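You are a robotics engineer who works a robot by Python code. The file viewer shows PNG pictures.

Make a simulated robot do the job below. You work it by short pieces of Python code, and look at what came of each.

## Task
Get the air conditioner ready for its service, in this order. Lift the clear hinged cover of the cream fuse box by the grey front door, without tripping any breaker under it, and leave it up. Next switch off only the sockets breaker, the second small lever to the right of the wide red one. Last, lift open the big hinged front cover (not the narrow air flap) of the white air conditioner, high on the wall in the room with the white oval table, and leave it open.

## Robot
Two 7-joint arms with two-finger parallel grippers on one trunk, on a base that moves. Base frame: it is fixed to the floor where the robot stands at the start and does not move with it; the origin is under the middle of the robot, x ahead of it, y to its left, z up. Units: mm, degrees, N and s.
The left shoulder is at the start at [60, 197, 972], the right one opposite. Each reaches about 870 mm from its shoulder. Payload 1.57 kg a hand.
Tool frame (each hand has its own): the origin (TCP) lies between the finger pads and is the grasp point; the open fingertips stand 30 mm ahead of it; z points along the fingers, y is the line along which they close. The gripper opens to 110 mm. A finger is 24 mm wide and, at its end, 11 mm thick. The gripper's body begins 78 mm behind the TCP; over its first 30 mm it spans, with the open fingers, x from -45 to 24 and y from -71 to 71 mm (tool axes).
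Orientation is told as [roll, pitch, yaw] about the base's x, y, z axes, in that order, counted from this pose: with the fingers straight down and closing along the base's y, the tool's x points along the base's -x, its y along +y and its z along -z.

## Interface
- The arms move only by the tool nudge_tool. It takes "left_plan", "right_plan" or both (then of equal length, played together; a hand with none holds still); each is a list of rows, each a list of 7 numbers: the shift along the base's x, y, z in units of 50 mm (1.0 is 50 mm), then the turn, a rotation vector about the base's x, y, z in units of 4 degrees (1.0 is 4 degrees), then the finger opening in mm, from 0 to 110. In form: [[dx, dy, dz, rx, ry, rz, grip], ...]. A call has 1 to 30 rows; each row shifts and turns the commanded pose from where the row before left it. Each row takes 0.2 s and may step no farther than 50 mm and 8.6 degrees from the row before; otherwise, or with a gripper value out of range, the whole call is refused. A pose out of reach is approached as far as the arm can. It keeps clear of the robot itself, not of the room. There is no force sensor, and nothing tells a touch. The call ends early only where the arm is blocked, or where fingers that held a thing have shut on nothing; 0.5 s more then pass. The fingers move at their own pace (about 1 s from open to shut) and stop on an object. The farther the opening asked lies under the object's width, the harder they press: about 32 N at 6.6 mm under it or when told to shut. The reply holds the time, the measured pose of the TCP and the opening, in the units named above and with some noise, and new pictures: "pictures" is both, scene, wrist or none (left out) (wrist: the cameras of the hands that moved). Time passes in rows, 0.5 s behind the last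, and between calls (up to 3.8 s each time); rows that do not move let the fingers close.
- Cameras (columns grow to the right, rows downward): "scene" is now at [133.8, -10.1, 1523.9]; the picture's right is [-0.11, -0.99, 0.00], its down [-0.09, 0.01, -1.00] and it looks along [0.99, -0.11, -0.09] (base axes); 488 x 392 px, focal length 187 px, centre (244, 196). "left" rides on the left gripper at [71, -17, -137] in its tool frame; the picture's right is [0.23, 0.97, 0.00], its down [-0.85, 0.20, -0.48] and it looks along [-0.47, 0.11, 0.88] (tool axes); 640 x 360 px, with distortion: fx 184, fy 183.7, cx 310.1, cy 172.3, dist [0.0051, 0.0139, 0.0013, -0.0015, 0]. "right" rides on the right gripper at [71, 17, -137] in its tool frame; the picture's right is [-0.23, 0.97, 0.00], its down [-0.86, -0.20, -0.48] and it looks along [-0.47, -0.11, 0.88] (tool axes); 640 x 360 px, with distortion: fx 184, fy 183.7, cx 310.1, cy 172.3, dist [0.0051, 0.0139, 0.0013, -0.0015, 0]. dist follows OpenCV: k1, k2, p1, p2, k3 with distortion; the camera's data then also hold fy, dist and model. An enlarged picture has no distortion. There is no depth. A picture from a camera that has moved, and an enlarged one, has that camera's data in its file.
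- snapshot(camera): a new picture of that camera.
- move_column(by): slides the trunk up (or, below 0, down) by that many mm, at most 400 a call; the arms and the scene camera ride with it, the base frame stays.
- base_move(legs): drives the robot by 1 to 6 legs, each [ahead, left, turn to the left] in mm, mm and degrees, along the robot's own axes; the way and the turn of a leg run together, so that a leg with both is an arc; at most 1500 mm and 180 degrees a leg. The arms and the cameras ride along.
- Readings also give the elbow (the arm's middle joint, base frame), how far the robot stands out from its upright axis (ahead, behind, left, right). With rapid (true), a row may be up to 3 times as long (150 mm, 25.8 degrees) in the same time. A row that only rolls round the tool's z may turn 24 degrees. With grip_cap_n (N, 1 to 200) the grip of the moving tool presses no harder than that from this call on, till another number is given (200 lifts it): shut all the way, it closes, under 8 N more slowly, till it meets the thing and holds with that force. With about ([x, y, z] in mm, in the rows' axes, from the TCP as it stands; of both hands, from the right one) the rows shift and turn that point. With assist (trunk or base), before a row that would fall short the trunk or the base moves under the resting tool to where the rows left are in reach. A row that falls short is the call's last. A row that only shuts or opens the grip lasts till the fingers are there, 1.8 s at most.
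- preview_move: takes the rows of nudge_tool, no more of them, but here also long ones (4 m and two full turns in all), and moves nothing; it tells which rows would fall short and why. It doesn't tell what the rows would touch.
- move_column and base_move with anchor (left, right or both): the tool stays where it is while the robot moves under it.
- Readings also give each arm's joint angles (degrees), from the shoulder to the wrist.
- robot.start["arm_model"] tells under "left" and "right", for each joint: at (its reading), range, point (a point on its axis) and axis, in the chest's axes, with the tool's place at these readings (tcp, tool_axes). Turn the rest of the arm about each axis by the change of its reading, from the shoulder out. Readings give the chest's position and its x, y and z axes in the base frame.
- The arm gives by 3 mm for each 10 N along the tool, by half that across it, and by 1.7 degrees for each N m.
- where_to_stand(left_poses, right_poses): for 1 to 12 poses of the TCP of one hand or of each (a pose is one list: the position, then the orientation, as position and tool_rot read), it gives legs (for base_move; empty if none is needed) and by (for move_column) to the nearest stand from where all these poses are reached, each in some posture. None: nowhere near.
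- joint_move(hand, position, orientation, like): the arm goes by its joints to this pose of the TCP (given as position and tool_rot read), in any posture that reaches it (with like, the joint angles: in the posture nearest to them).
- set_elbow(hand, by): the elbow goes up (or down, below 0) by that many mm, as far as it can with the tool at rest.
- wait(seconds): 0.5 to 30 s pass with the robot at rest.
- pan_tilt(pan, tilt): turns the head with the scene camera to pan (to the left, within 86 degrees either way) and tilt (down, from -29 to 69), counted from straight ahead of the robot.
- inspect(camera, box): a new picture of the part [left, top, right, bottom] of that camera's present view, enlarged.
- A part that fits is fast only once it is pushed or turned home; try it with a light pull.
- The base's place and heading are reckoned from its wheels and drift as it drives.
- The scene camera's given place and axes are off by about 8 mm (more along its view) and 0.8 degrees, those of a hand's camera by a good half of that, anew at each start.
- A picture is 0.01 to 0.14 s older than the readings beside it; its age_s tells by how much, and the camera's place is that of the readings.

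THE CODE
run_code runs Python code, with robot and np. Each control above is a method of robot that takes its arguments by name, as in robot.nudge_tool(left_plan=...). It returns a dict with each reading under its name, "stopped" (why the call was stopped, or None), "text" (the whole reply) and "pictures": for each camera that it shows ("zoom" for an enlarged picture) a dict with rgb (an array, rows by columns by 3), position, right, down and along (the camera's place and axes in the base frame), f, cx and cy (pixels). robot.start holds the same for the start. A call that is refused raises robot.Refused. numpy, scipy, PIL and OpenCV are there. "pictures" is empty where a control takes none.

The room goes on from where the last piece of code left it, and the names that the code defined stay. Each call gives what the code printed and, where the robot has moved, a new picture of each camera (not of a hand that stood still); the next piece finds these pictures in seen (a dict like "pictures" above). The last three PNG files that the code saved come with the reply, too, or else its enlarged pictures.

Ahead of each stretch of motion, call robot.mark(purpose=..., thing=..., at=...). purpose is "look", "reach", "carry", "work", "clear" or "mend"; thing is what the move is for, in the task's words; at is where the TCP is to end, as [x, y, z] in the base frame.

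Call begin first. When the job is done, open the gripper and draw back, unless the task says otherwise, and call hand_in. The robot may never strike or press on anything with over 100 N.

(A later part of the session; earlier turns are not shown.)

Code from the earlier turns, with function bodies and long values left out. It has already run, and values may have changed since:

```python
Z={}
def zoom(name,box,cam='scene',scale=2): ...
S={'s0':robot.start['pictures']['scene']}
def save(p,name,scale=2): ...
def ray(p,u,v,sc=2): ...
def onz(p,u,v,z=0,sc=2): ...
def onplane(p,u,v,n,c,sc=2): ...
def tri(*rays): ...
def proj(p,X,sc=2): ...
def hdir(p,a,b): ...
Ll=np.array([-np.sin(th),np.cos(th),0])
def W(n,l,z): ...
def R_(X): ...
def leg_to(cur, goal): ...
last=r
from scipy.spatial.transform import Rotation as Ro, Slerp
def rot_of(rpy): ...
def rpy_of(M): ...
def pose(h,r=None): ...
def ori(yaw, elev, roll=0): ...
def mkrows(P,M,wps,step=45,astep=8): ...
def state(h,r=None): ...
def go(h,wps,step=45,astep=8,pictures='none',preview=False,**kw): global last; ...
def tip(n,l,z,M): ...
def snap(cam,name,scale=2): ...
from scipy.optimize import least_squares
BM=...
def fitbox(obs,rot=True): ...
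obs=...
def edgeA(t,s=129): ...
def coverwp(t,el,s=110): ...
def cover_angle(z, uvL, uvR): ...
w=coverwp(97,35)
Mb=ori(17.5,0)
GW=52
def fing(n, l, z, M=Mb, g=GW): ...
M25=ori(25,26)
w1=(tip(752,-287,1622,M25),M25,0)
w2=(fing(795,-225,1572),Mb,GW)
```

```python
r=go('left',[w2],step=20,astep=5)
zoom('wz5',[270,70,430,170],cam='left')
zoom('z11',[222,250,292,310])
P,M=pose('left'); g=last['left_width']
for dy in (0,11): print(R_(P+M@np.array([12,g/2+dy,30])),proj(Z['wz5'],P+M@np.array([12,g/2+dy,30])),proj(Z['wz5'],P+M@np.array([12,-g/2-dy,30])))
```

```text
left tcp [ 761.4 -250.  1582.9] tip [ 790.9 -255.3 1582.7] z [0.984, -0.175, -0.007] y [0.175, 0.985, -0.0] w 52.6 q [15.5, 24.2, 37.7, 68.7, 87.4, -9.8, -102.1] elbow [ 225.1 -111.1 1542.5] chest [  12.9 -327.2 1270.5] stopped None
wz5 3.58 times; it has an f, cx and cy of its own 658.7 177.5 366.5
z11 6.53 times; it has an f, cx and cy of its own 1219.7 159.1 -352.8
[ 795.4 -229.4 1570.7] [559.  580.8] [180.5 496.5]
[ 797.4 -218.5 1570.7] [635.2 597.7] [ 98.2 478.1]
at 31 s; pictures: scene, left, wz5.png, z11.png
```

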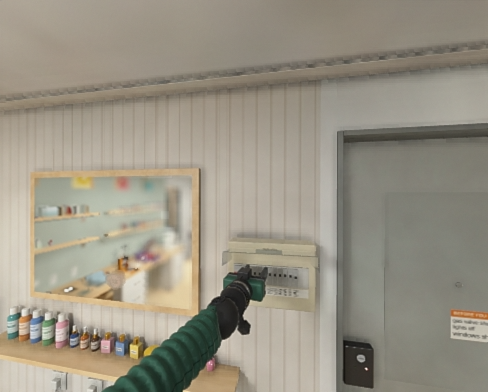

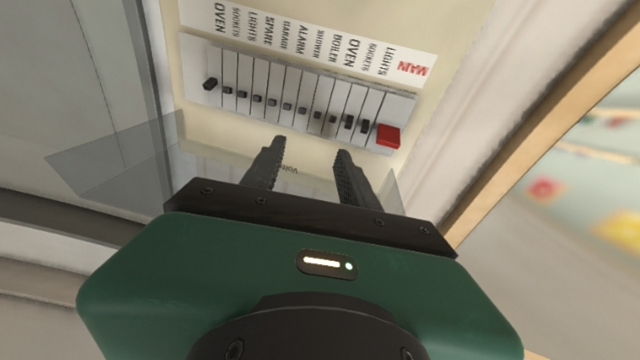

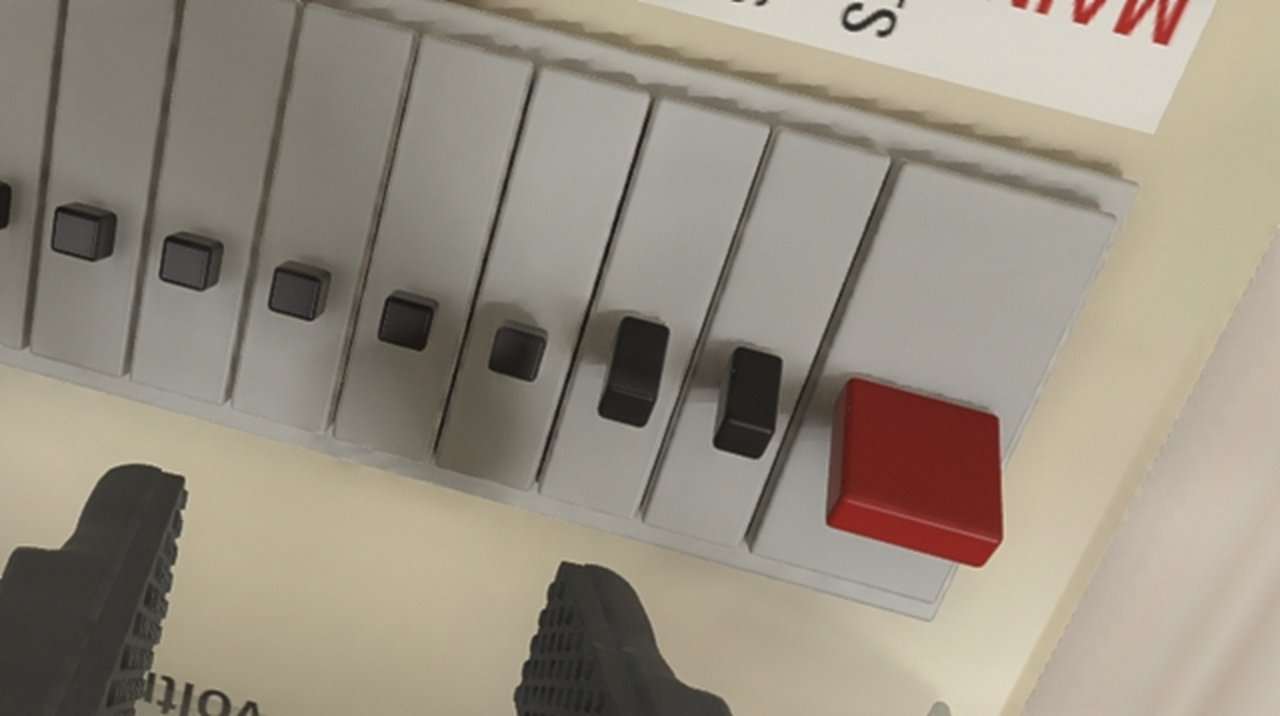

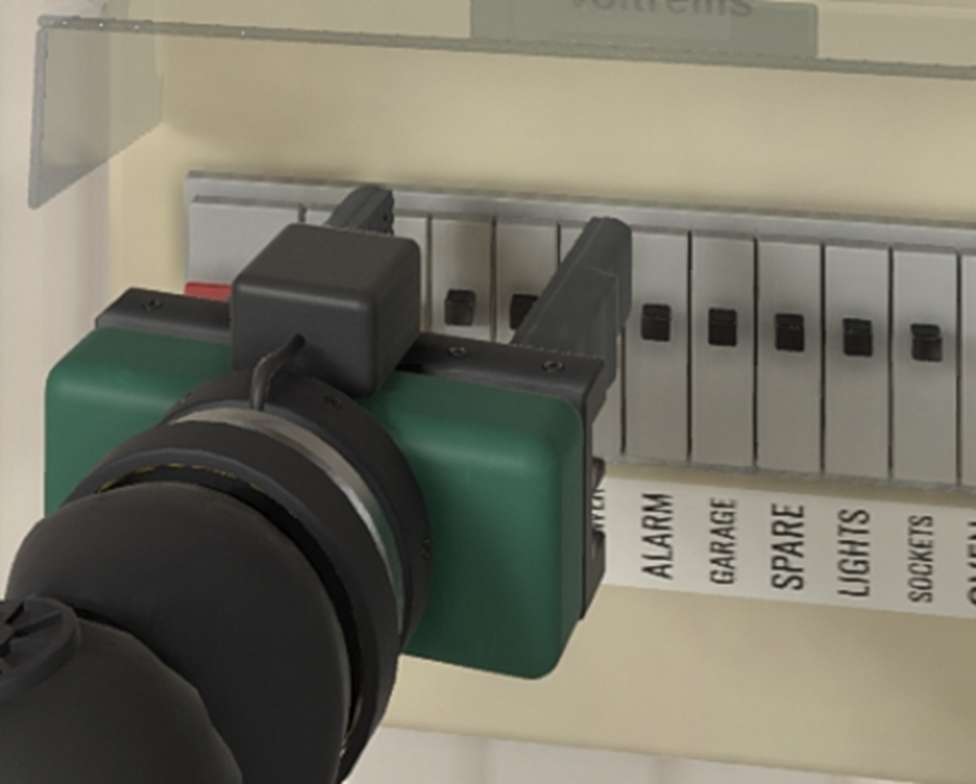

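```python
F={'sock tip lower edge':[('wz5',(630,394)),('wz4',(554,398)),('wz3',(834,565)),('wz2',(446,457))],
'sock tip upper edge':[('wz5',(621,422)),('wz4',(518,427))],
'sock root':[('wz5',(645,320)),('wz4',(589,234)),('wz3',(846,498)),('wz2',(461,383))],
'lights tip lower':[('wz5',(750,426)),('wz4',(702,440)),('wz3',(903,577)),('wz2',(517,472))],
'g34B':[('wz5',(654,97)),('wz3',(862,455)),('wz2',(467,305))],
'g34T':[('wz5',(537,490)),('wz4',(347,466))],
'dummy face':[('wz5',(515,354)),('wz4',(389,310))]}
for k,v in F.items():
    X,e=tri(*[ray(Z[z],*uv) for z,uv in v]); print(k,R_(X),e)
```

```text
sock tip lower edge [ 819.2 -226.1 1550.6] [2.1, 2.3, 1.3, 0.6]
sock tip upper edge [ 816.  -227.7 1553.6] [1.9, 1.9]
sock root [ 834.3 -226.9 1542.4] [2.3, 2.4, 1.1, 0.2]
lights tip lower [ 819.4 -208.5 1550.6] [2.2, 2.3, 1.3, 0.8]
g34B [ 835.9 -235.6 1511.2] [0.7, 1.3, 1.5]
g34T [ 830.3 -236.1 1570.6] [2.2, 2.2]
dummy face [ 821.8 -245.2 1549.4] [1.9, 1.9]
at 31 s; pictures: none, as the robot has not moved
```

```python
def gp(i,top): return (821.5,-190.6-18*i,1570.3 if top else 1508.6)
BM['labBL']=(831,-155,1467.5);BM['labTL']=(831,-155,1497)
O=[(z,BM[k],uv) for z,k,uv in obs]
O+=[('wz5',gp(0,0),(896,159)),('wz5',gp(1,0),(774,128)),('wz5',gp(2,0),(654,97)),('wz5',gp(3,0),(536,66)),('wz5',gp(4,0),(419,35)),('wz5',gp(0,1),(747,546)),('wz5',gp(1,1),(641,518)),('wz5',gp(2,1),(537,490)),('wz5',gp(3,1),(433,461)),('wz5',gp(5,1),(229,405)),('wz5',gp(7,1),(27,349)),('wz5',BM['labTL'],(1153,134))]
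O+=[('wz4',gp(0,1),(603,540)),('wz4',gp(1,1),(474,503)),('wz4',gp(2,1),(345,466)),('wz4',gp(3,1),(214,429)),('wz4',gp(4,1),(79,392))]
O+=[('wz3',gp(0,0),(1018,494)),('wz3',gp(1,0),(939,479)),('wz3',gp(2,0),(861,463)),('wz3',gp(10,0),(184,329)),('wz3',gp(9,0),(274,346))]
FO=[('wz5',(12,26.3,30),(562,562)),('wz5',(12,-26.3,30),(185,477)),('wz2',(12,0,30),(270,338))]
cam_t=np.array([71,-17,-137.])
P,M=pose('left'); p=Z['wz5']; Ct=M.T@np.c_[p['right'],p['down'],p['along']]; cam_t=M.T@(p['position']-P); print(cam_t)
def fixcam(p,x):
    C=np.c_[p['right'],p['down'],p['along']]; q=dict(p); q['position']=p['position']+C@x[:3]
    C2=C@Ro.from_rotvec(x[3:6],degrees=True).as_matrix(); q['right'],q['down'],q['along']=C2.T; return q
c0=np.array([810,-290,1510.])
def tfb(x,m): return W(*(c0+x[6:9]+Ro.from_rotvec(x[9:12],degrees=True).apply((np.array(m)-c0)*(1+x[12]/100))))
def res(x):
    o=[(proj(fixcam(Z[z],x),tfb(x,m))-uv)/5 for z,m,uv in O]
    for z,m,uv in FO:
        q=dict(Z[z]); q['position']=cam_t; q['right'],q['down'],q['along']=Ct.T
        o.append((proj(fixcam(q,x),np.array(m,float))-uv)/6)
    return np.concatenate(o+[x[:3]/5,x[3:6]/.5,x[12:]/1])
s=least_squares(res,np.zeros(13)); xc=s.x; print(np.round(xc,2).tolist(),np.sqrt(np.mean(s.fun**2))); print(s.fun[-13:])
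for k,v in F.items():
    X,e=tri(*[ray(fixcam(Z[z],xc),*uv) for z,uv in v]); print(k,R_(X),e)
print(R_(tfb(xc,gp(2,0))),R_(tfb(xc,gp(2,1))),R_(tfb(xc,(804.9,-217.7,1552.3))))
```

```text
[  71.9  -16.7 -138.9]
[-2.02, 3.98, -8.16, -0.04, 0.34, 0.34, 9.6, -7.09, 2.14, -0.19, 0.53, -0.09, -0.02] 0.559067161411424
[-1.1 -0.7  1.4  0.2 -0.3 -0.  -0.4  0.8 -1.6 -0.1  0.7  0.7 -0. ]
sock tip lower edge [ 814.7 -224.5 1549.3] [0.3, 0.3, 0.7, 0.7]
sock tip upper edge [ 817.1 -224.6 1554.2] [0.0, 0.0]
sock root [ 830.1 -225.3 1540.9] [0.3, 0.5, 0.8, 0.4]
lights tip lower [ 814.9 -206.4 1549.3] [0.1, 0.4, 0.8, 1.0]
g34B [ 832.2 -233.8 1511. ] [0.4, 1.0, 1.1]
g34T [ 832.2 -233.3 1572.1] [0.2, 0.2]
dummy face [ 823.4 -243.  1549.8] [0.0, 0.0]
[ 831.2 -233.7 1510.4] [ 831.8 -233.5 1572.1] [ 815.  -224.7 1554.2]
at 31 s; pictures: none, as the robot has not moved
```

```python
robot.mark(purpose='reach',thing='sockets breaker',at=fing(824,-225.5,1561).tolist())
r=go('left',[(fing(824,-225.5,1562),Mb,GW)],step=10)
def fpos():
    P,M=pose('left'); g=last['left_width']; print('finger edge',R_(P+M@np.array([12,g/2+5,30])))
fpos()
zoom('wz6',[290,100,410,175],cam='left')
q=fixcam(Z['wz6'],xc); print(proj(q,W(814.7,-224.5,1549.3)),proj(q,W(830.1,-225.3,1540.9)))
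```

```text
left tcp [ 789.5 -251.8 1574.6] tip [ 819.1 -257.1 1574.5] z [0.984, -0.177, -0.002] y [0.177, 0.984, 0.005] w 52.6 q [12.9, 30.5, 38.1, 61.5, 89.8, -10.8, -108.6] elbow [ 254.6 -112.9 1523.6] chest [  13.1 -327.2 1270.5] stopped None
finger edge [ 824.6 -226.3 1562.7]
wz6 4.77 times; it has an f, cx and cy of its own 877.0 129.9 345.4
[636.2 382. ] [650.1 263.5]
at 33 s; pictures: scene, left, wz6.png
```

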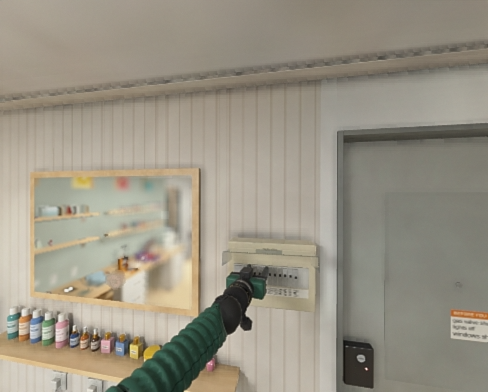

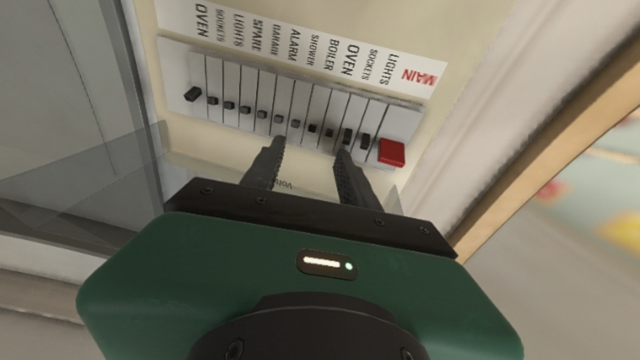

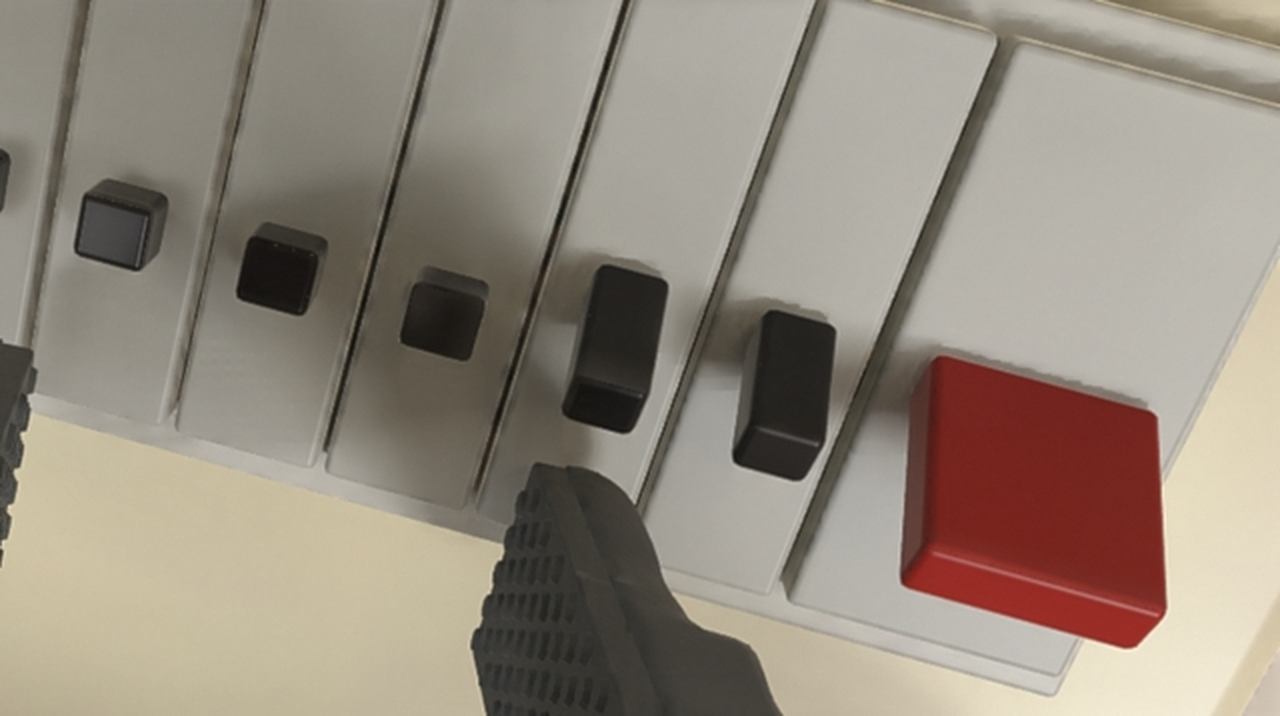

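```python
robot.mark(purpose='work',thing='sockets breaker',at=fing(824,-226.3,1541).tolist())
r=go('left',[(fing(824,-226.3,1541),Mb,GW)],step=5)
fpos()
zoom('wz7',[290,110,410,185],cam='left')
```

```text
left tcp [ 787.3 -251.7 1553. ] tip [ 816.9 -256.7 1553. ] z [0.986, -0.167, 0.0] y [0.167, 0.986, -0.002] w 52.6 q [14.3, 30.2, 39.0, 66.5, 67.1, -11.8, -85.4] elbow [ 249.5 -111.6 1525.2] chest [  12.9 -327.1 1270.5] stopped None
finger edge [ 822.1 -225.9 1540.9]
wz7 4.77 times; it has an f, cx and cy of its own 877.0 129.9 297.7
at 35 s; pictures: scene, left, wz7.png
```

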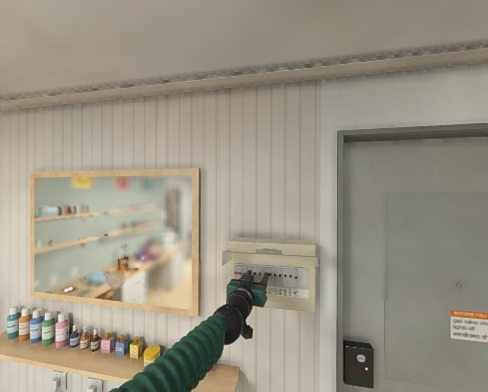

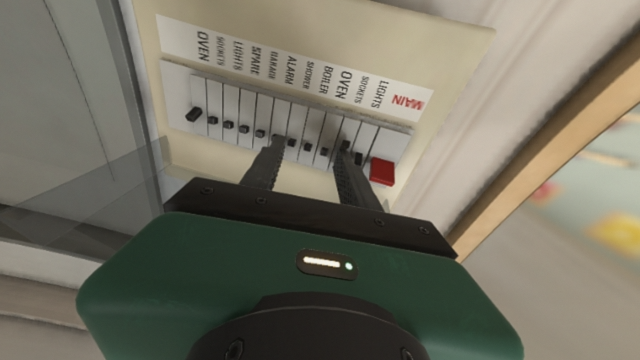

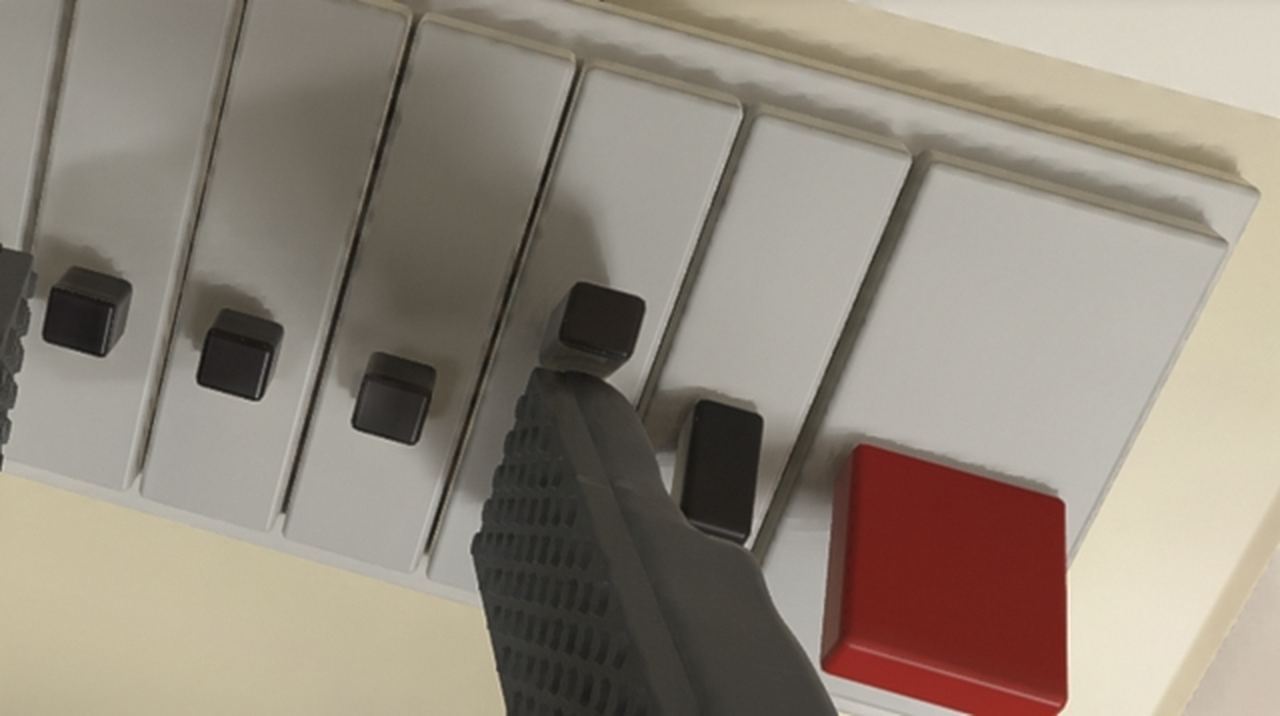

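```python
Mt=ori(22,-20)
wt=(W(480,-190,1430),Mt,GW)
robot.mark(purpose='clear',thing='sockets breaker',at=wt[0].tolist())
wps=[(fing(780,-222,1544),Mb,GW,22),wt]
go('left',wps,preview=True)
r=go('left',wps); print(r['stands out'])
zoom('z12',[215,225,330,320]); zoom('z12a',[225,255,280,300])
```

```text
9 every row is in reach
left tcp [ 480.5 -188.7 1430.8] tip [ 508.6 -191.4 1420.7] z [0.937, -0.091, -0.337] y [0.095, 0.995, -0.005] w 52.6 q [111.1, 41.5, 146.6, 135.1, 89.1, -41.0, -100.3] elbow [  26.9   46.7 1525.9] chest [  12.4 -326.2 1271.2] stopped None
[503.0, 333.0, 452.0, 301.0]
z12 4.13 times; it has an f, cx and cy of its own 770.3 126.4 -119.7
z12a 8.71 times; it has an f, cx and cy of its own 1626.3 170.0 -514.0
at 38 s; pictures: scene, left, z12.png, z12a.png
```

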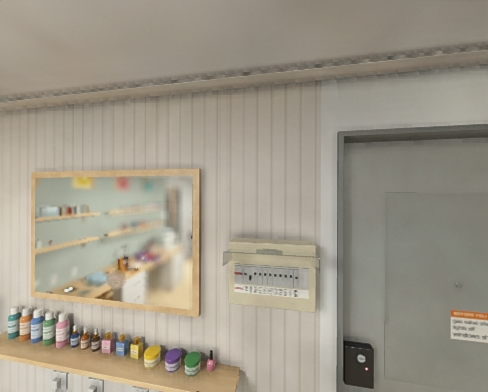

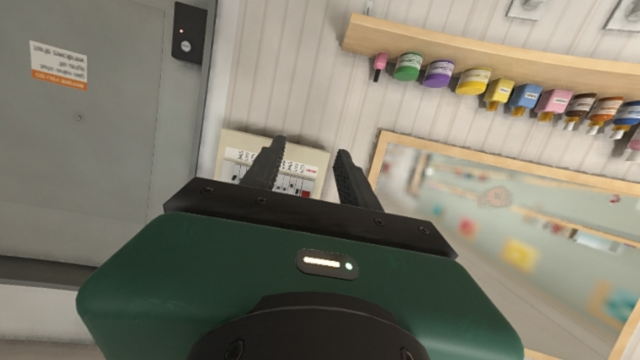

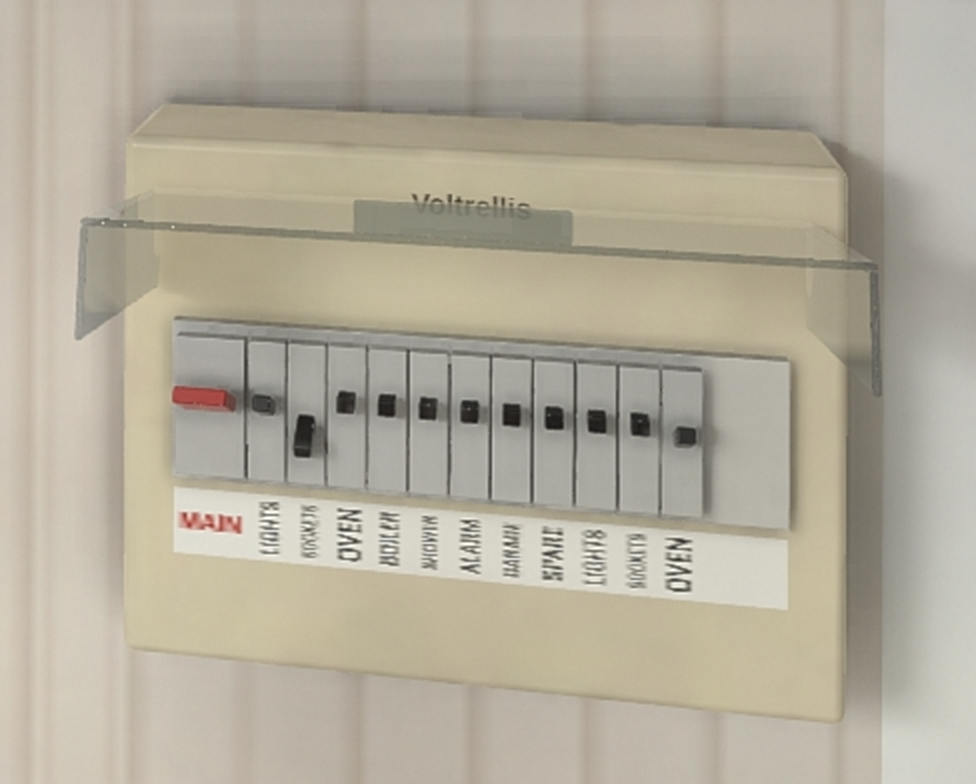

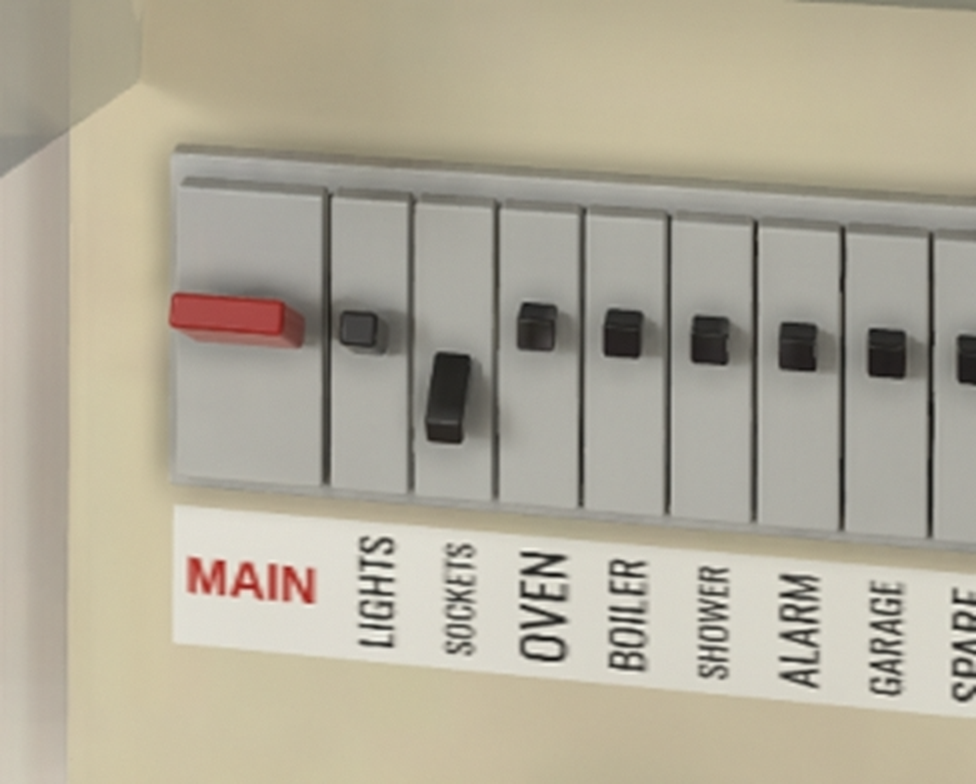

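```python
robot.mark(purpose='look',thing='room with the white oval table',at=last['left_position'])
r=robot.pan_tilt(pan=-86,tilt=22); last=r; S['s7']=r['pictures']['scene']; save(S['s7'],'s7')
p=snap('right','w4')
```

```text
at 40 s; pictures: scene, s7.png, w4.png
```

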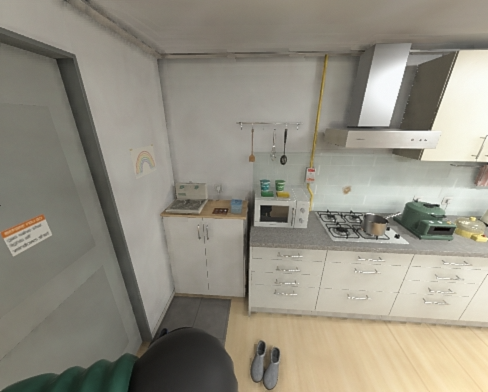

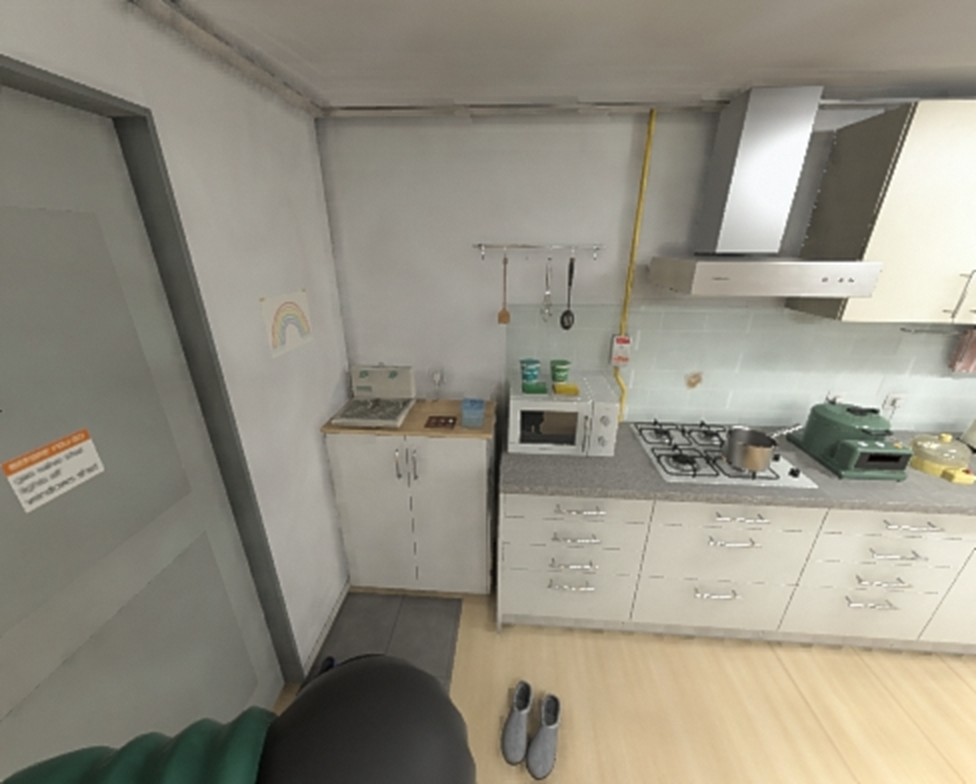

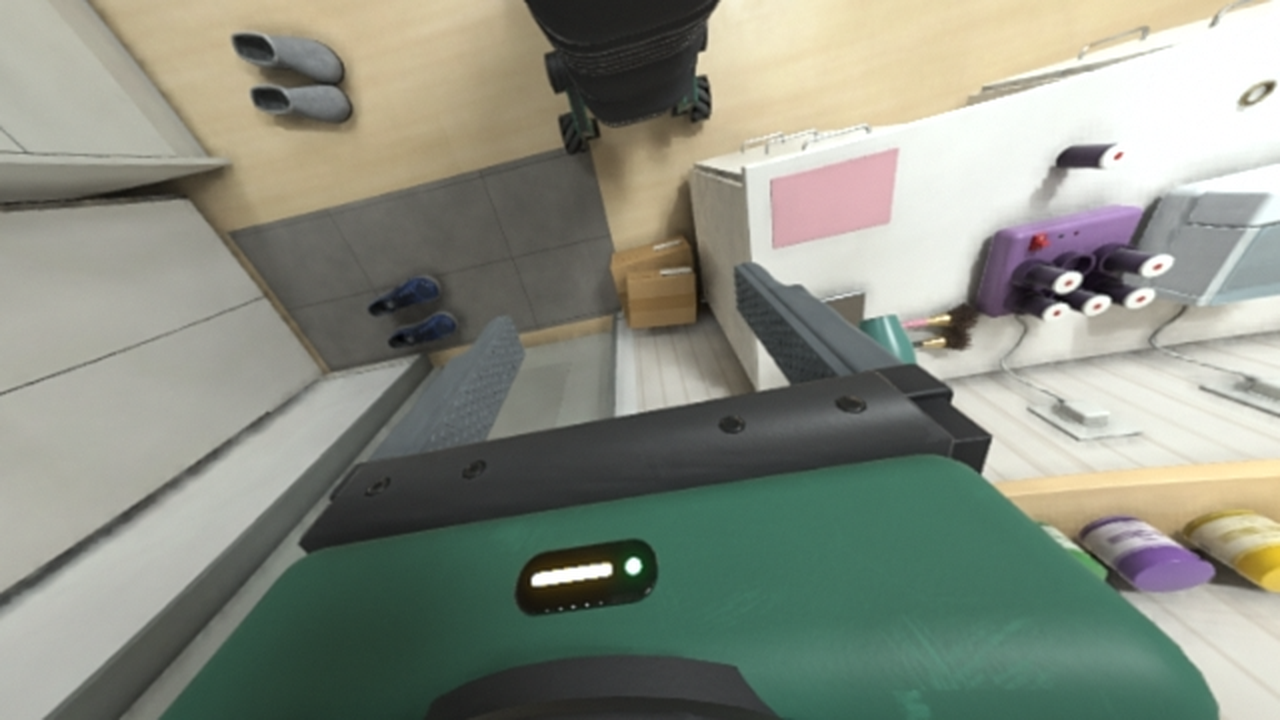

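```python
print(R_(onz(S['w4'],565,152,60)),R_(onz(S['w4'],708,120,60)))
def base(goals):
    global last
    cur=last['robot x, y, heading']; legs=[]
    for n,l,h in goals:
        g=W(n,l,0); g=[g[0],g[1],h+27.5]; legs.append(leg_to(cur,g)); cur=g
    print(np.round(legs,0).tolist())
    r=robot.base_move(legs=legs); last=r; b=r['robot x, y, heading']
    print('at',R_(np.array([b[0],b[1],0])),b[2]-27.5,r['stopped'],r['stands out']); return r
robot.mark(purpose='look',thing='room with the white oval table',at=W(70,-950,1430).tolist())
r=base([(-60,-500,-95)]); S['s8']=r['pictures']['scene']; save(S['s8'],'s8')
```

```text
[ 289.1 -568.1   60. ] [310.4 -96.8  60. ]
[[89.0, -196.0, -95.0]]
at [ -61.8 -501.2    0. ] -94.9 None [503.0, 326.0, 451.0, 304.0]
at 44 s; pictures: scene, right, left, s8.png
```

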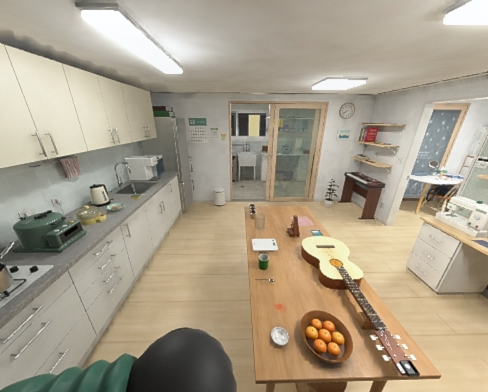

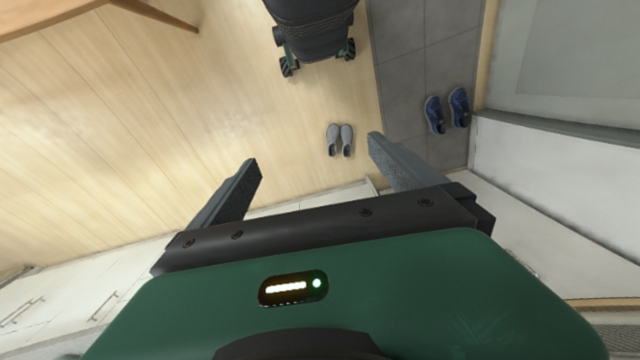

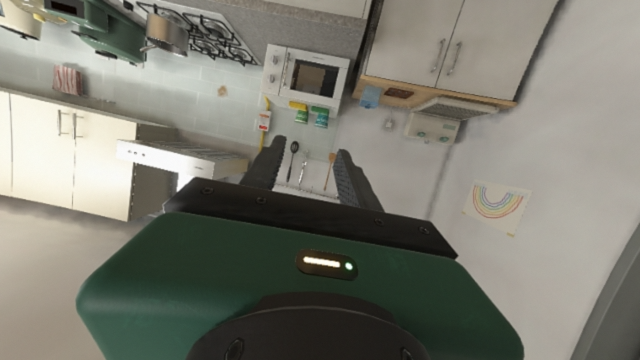

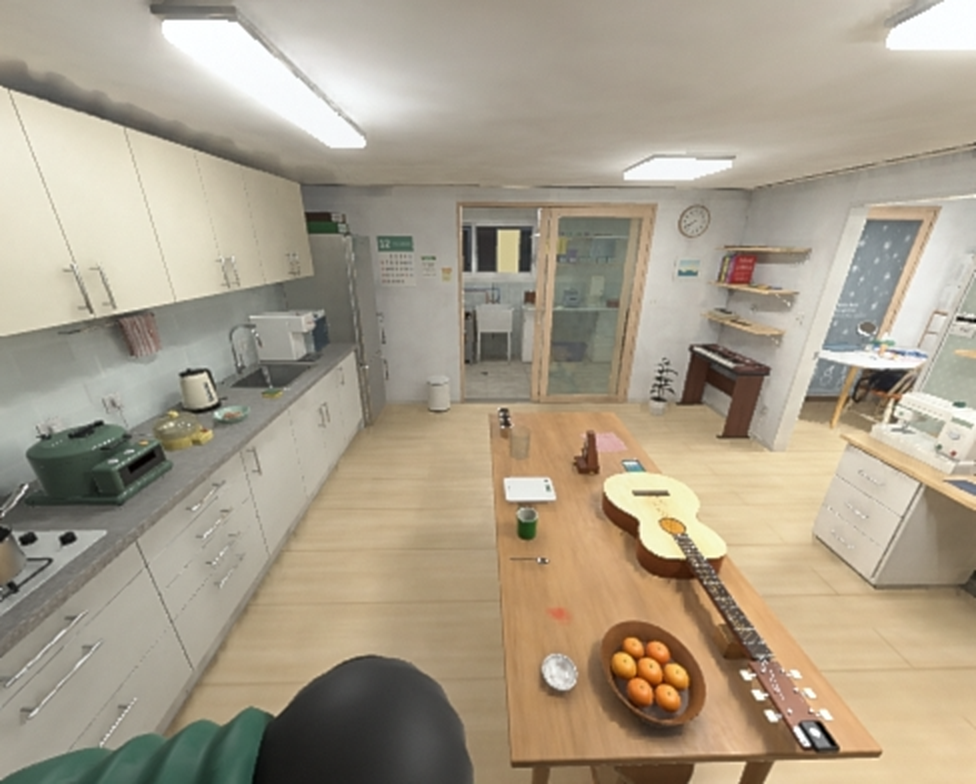

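```python
zoom('z13',[370,90,488,240]); zoom('z14',[390,190,488,310]); zoom('z15',[240,330,450,392])
p=S['s8']
for n,(u,v,z) in dict(t1=(511,763,740),t2=(882,752,740),t3=(489,413,740),t4=(614,412,740),desk1=(814,536,0),desk2=(877,587,0),desktop=(841,436,740),jamb=(772,450,0),jamb2=(786,449,0),piano=(718,438,0),piano2=(748,438,0),far=(620,402,0),k=(360,428,0),k2=(170,720,0),ovalleg=(832,427,0),oval=(818,354,730)).items(): print(n,R_(onz(p,u,v,z)))
p=S['s3']
for n,(u,v,z) in dict(dress=(400,497,750),cd1=(295,592,0),cd2=(0,708,0)).items(): print(n,R_(onz(p,u,v,z)))
```

```text
z13 2.61 times; it has an f, cx and cy of its own 487.9 -149.7 277.0
z14 3.27 times; it has an f, cx and cy of its own 609.8 -309.1 19.6
z15 2.32 times; it has an f, cx and cy of its own 433.8 9.3 -63.5
t1 [-623.6 -474.4  740. ]
t2 [-630.3  353.2  740. ]
t3 [-2414.3  -490.6   740. ]
t4 [-2419.4   343.5   740. ]
desk1 [-2063.   1642.6     0. ]
desk2 [-1671.6  1673.3     0. ]
desktop [-2071.9  1564.8   740. ]
jamb [-3148.8  2154.7     0. ]
jamb2 [-3165.   2298.7     0. ]
piano [-3382.3  1786.4     0. ]
piano2 [-3378.4  2082.7     0. ]
far [-4281.3  1125.2     0. ]
k [-3641.6 -1804.3     0. ]
k2 [-1095.1 -1800.7     0. ]
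ovalleg [-3600.5  3118.3     0. ]
oval [-3811.4  2903.3   730. ]
dress [ 377.  1108.3  750. ]
cd1 [   0.8 1691.6    0. ]
cd2 [-938.7 1702.8    0. ]
at 44 s; pictures: z13.png, z14.png, z15.png
```

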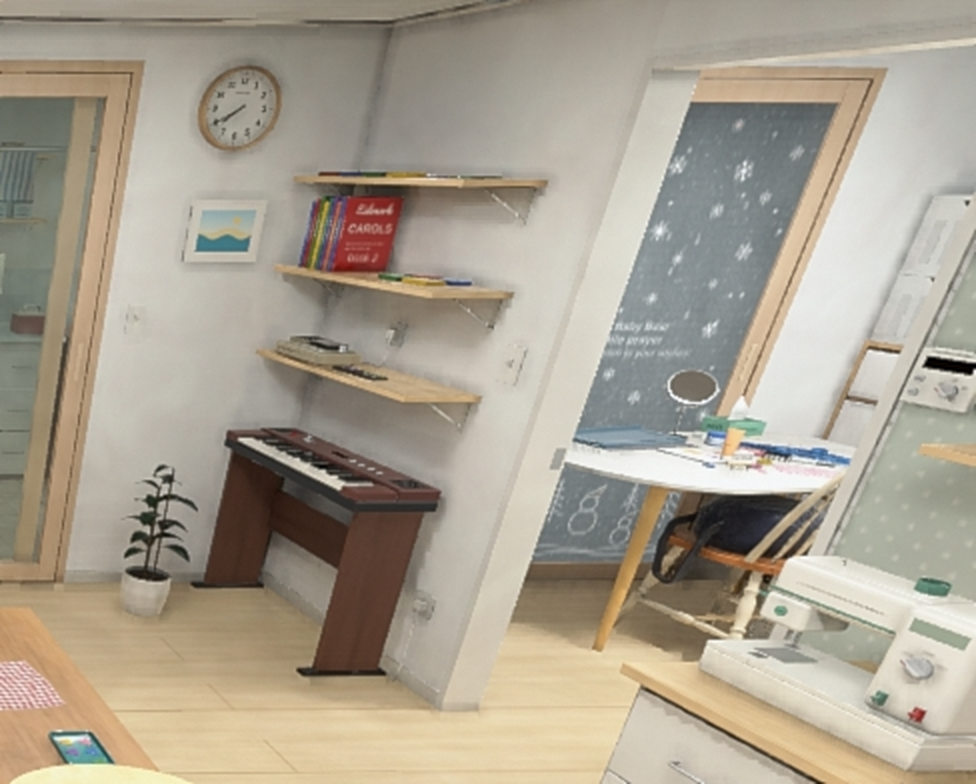

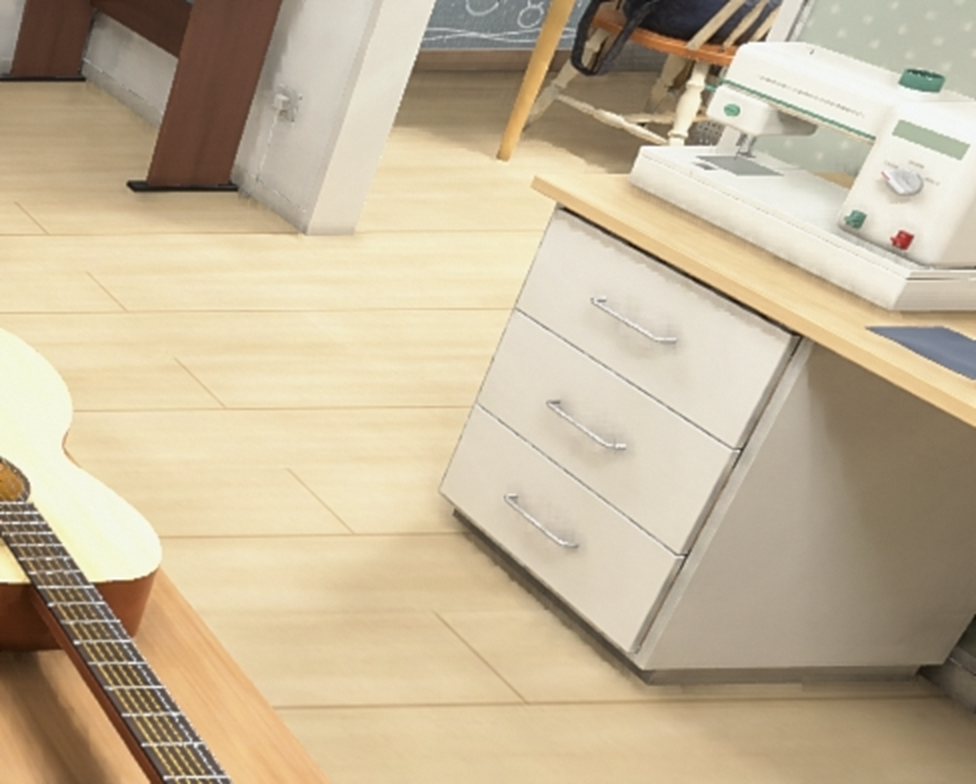

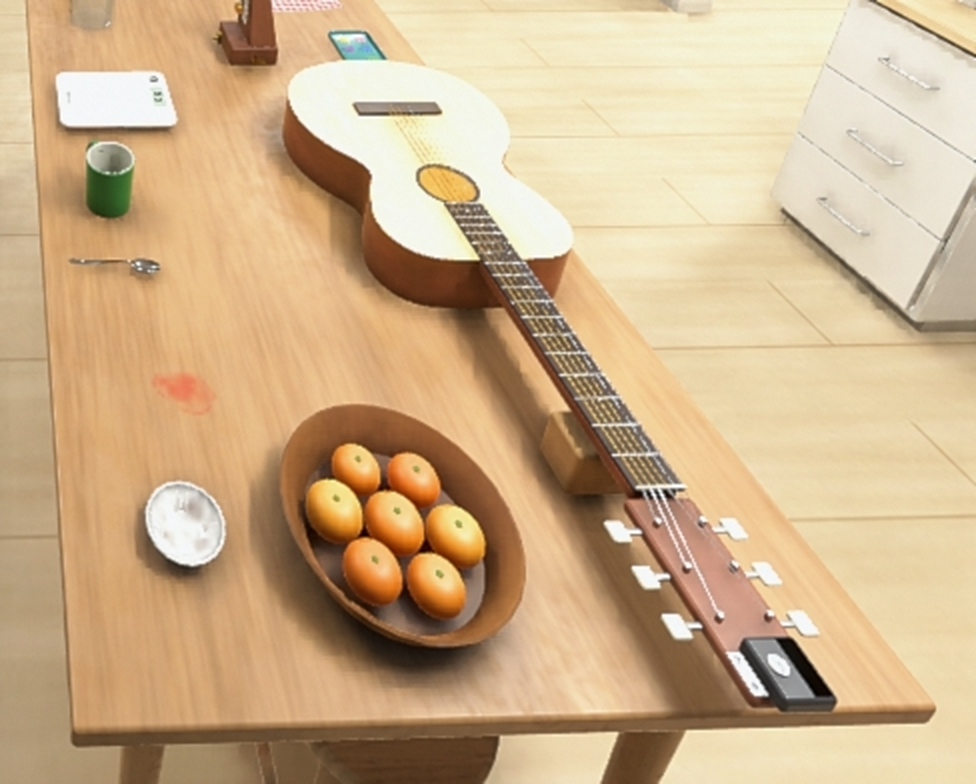

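```python
robot.mark(purpose='reach',thing='air conditioner in the room with the white oval table',at=W(-2850,2900,1430).tolist())
r=base([(-70,-470,-180)])
r=robot.pan_tilt(pan=-62,tilt=45); last=r; S['s9']=r['pictures']['scene']; save(S['s9'],'s9'); snap('right','w5');
```

```text
[[-17.0, -31.0, -85.0]]
at [ -75.  -472.7    0. ] -180.3 None [503.0, 323.0, 451.0, 309.0]
at 50 s; pictures: scene, right, left, s9.png, w5.png
```

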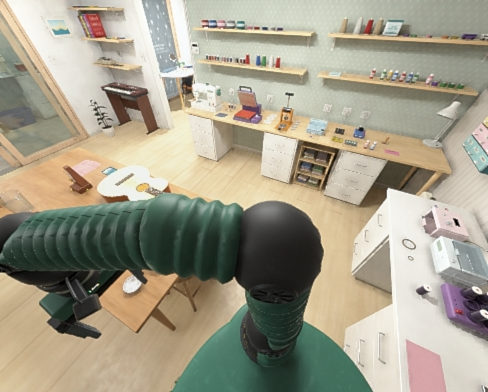

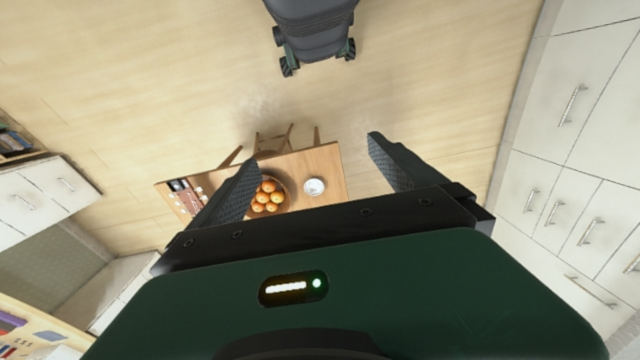

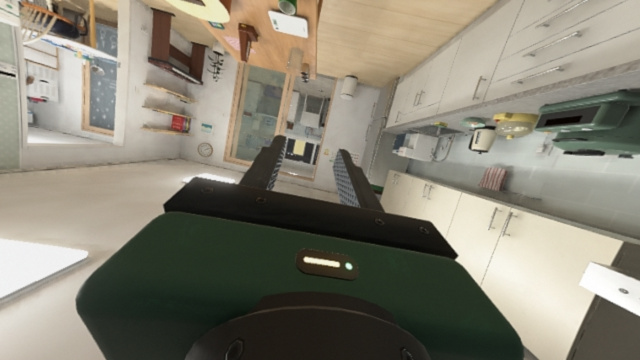

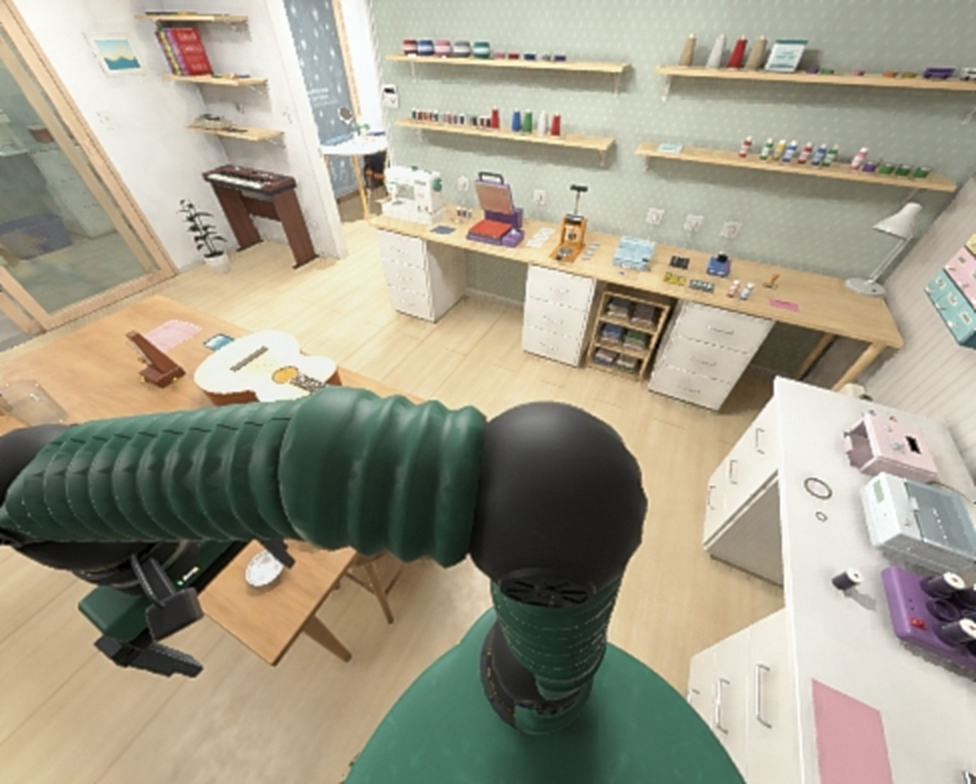

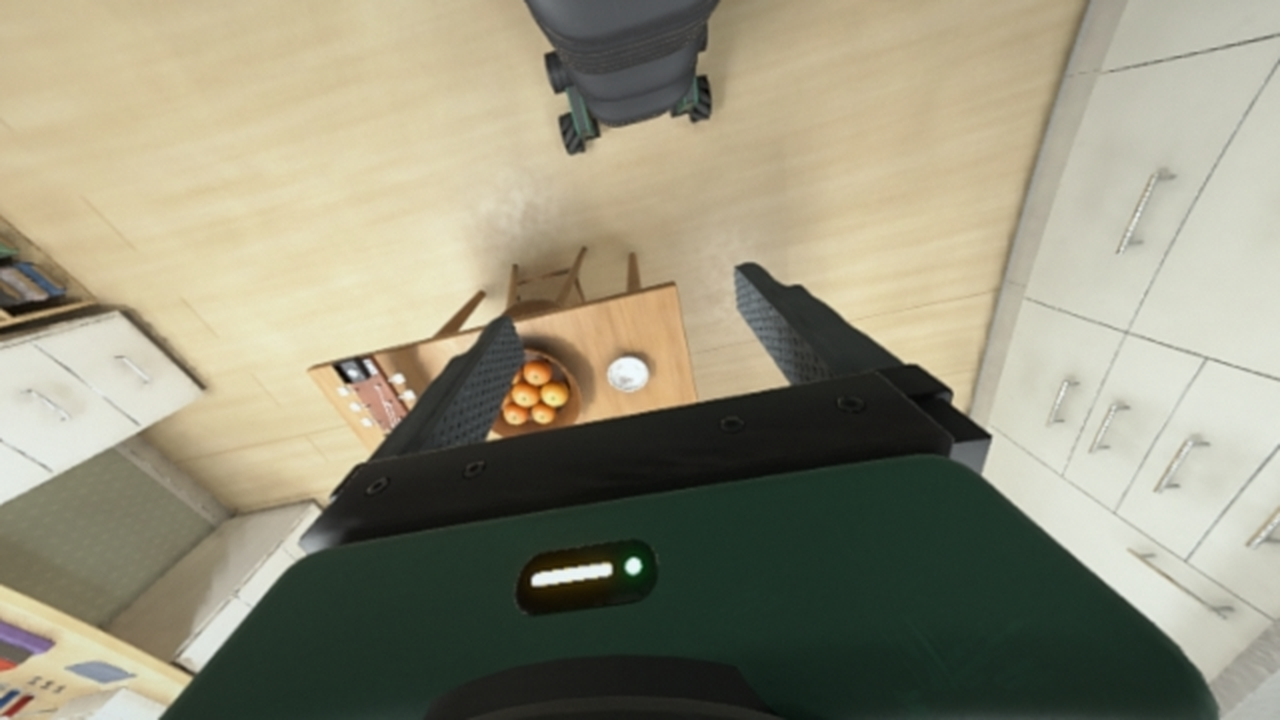

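```python
p=S['s9']
for n,(u,v,z) in dict(t1=(274,662,740),stool=(391,623,0),dress=(776,378,750),dress2=(795,784,750),dbot=(703,548,0),cd=(716,410,0),cd2=(524,353,0),desktop=(366,221,740),jamb=(336,260,0)).items(): print(n,R_(onz(p,u,v,z)))
print(R_(onz(S['w5'],585,247,0)),R_(onz(S['w5'],515,265,0)))
```

```text
t1 [-643.7 -469.5  740. ]
stool [-688.9 -210.9    0. ]
dress [ 362.8 1094.7  750. ]
dress2 [ 371. -151.  750.]
dbot [415.3 712.6   0. ]
cd [ 399.5 1689.5   -0. ]
cd2 [-909.2 1648.2    0. ]
desktop [-2171.1  1621.5   740. ]
jamb [-3224.2  2135.8     0. ]
[-682.2 -198.8    0. ] [-685.6   91.4    0. ]
at 50 s; pictures: none, as the robot has not moved
```

```python
robot.mark(purpose='reach',thing='air conditioner in the room with the white oval table',at=W(-2850,2900,1430).tolist())
r=base([(-150,780,-180),(-450,980,-180),(-1800,980,-180)])
r=robot.pan_tilt(pan=-45,tilt=20); last=r; S['s10']=r['pictures']['scene']; save(S['s10'],'s10')
```

```text
[[78.0, -1252.0, 0.0], [300.0, -200.0, 0.0], [1350.0, 0.0, 0.0]]
at [-1793.    960.8     0. ] -178.9 None [504.0, 327.0, 453.0, 305.0]
at 66 s; pictures: scene, right, left, s10.png
```

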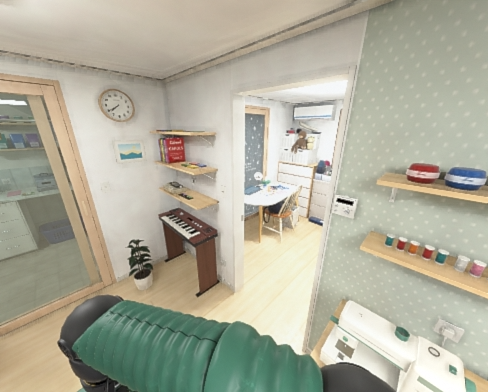

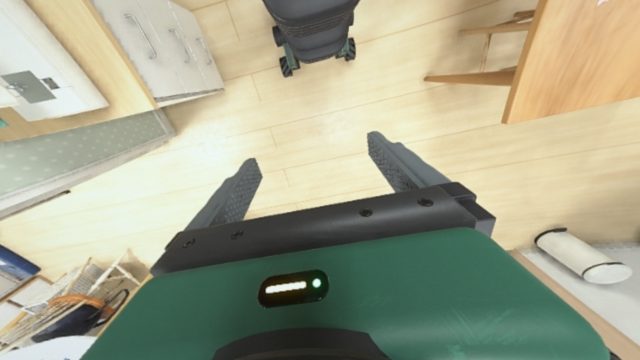

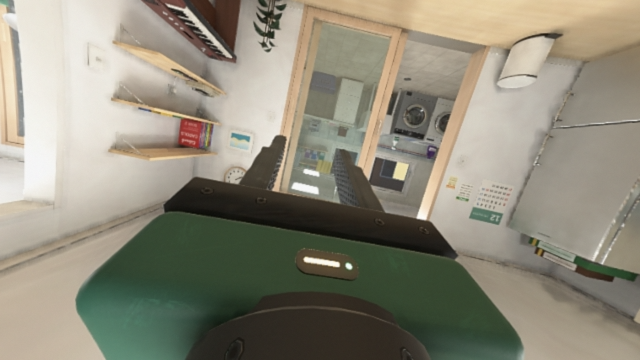

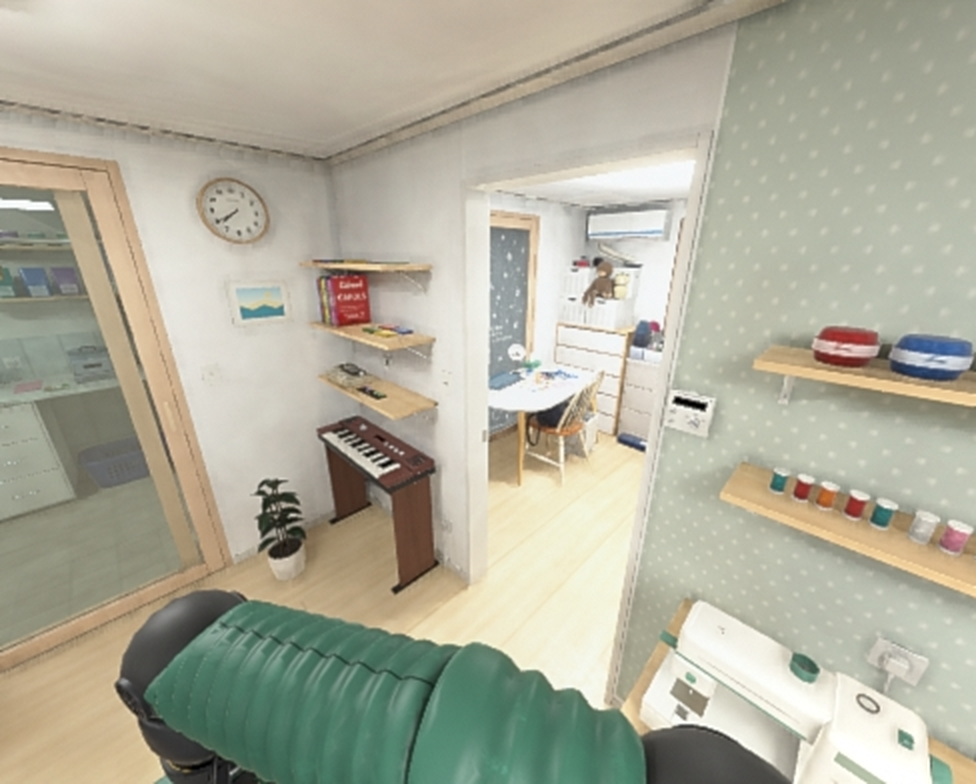

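```python
zoom('z16',[235,90,355,250]); zoom('z17',[275,95,350,170])
p=S['s10']
for n,(u,v,z) in dict(jamb=(470,585,0),jamb2=(486,574,0),jR=(604,706,0),leg=(520,486,0),chair=(561,485,0),chair2=(588,462,0),chest=(614,435,0),blue=(644,451,0)).items(): print(n,R_(onz(p,u,v,z)))
l=R_(onz(p,470,585,0))[1]
for uv in[(472,184),(698,148),(650,430),(604,700)]: print(R_(onplane(p,*uv,Ll,l)))
```

```text
z16 2.45 times; it has an f, cx and cy of its own 457.4 119.0 259.7
z17 5.23 times; it has an f, cx and cy of its own 975.8 -114.0 527.9
jamb [-3164.3  2103.7    -0. ]
jamb2 [-3157.6  2226.      0. ]
jR [-2302.3  2102.8     0. ]
leg [-3623.3  3061.9     0. ]
chair [-3395.4  3319.9     0. ]
chair2 [-3441.2  3807.7     0. ]
chest [-3552.4  4496.9     0. ]
blue [-3173.6  4387.3     0. ]
[-3105.4  2103.7  2056.1]
[-2297.9  2103.7  2039.2]
[-2301.1  2103.7  1296.8]
[-2306.7  2103.7    32.3]
at 66 s; pictures: z16.png, z17.png
```

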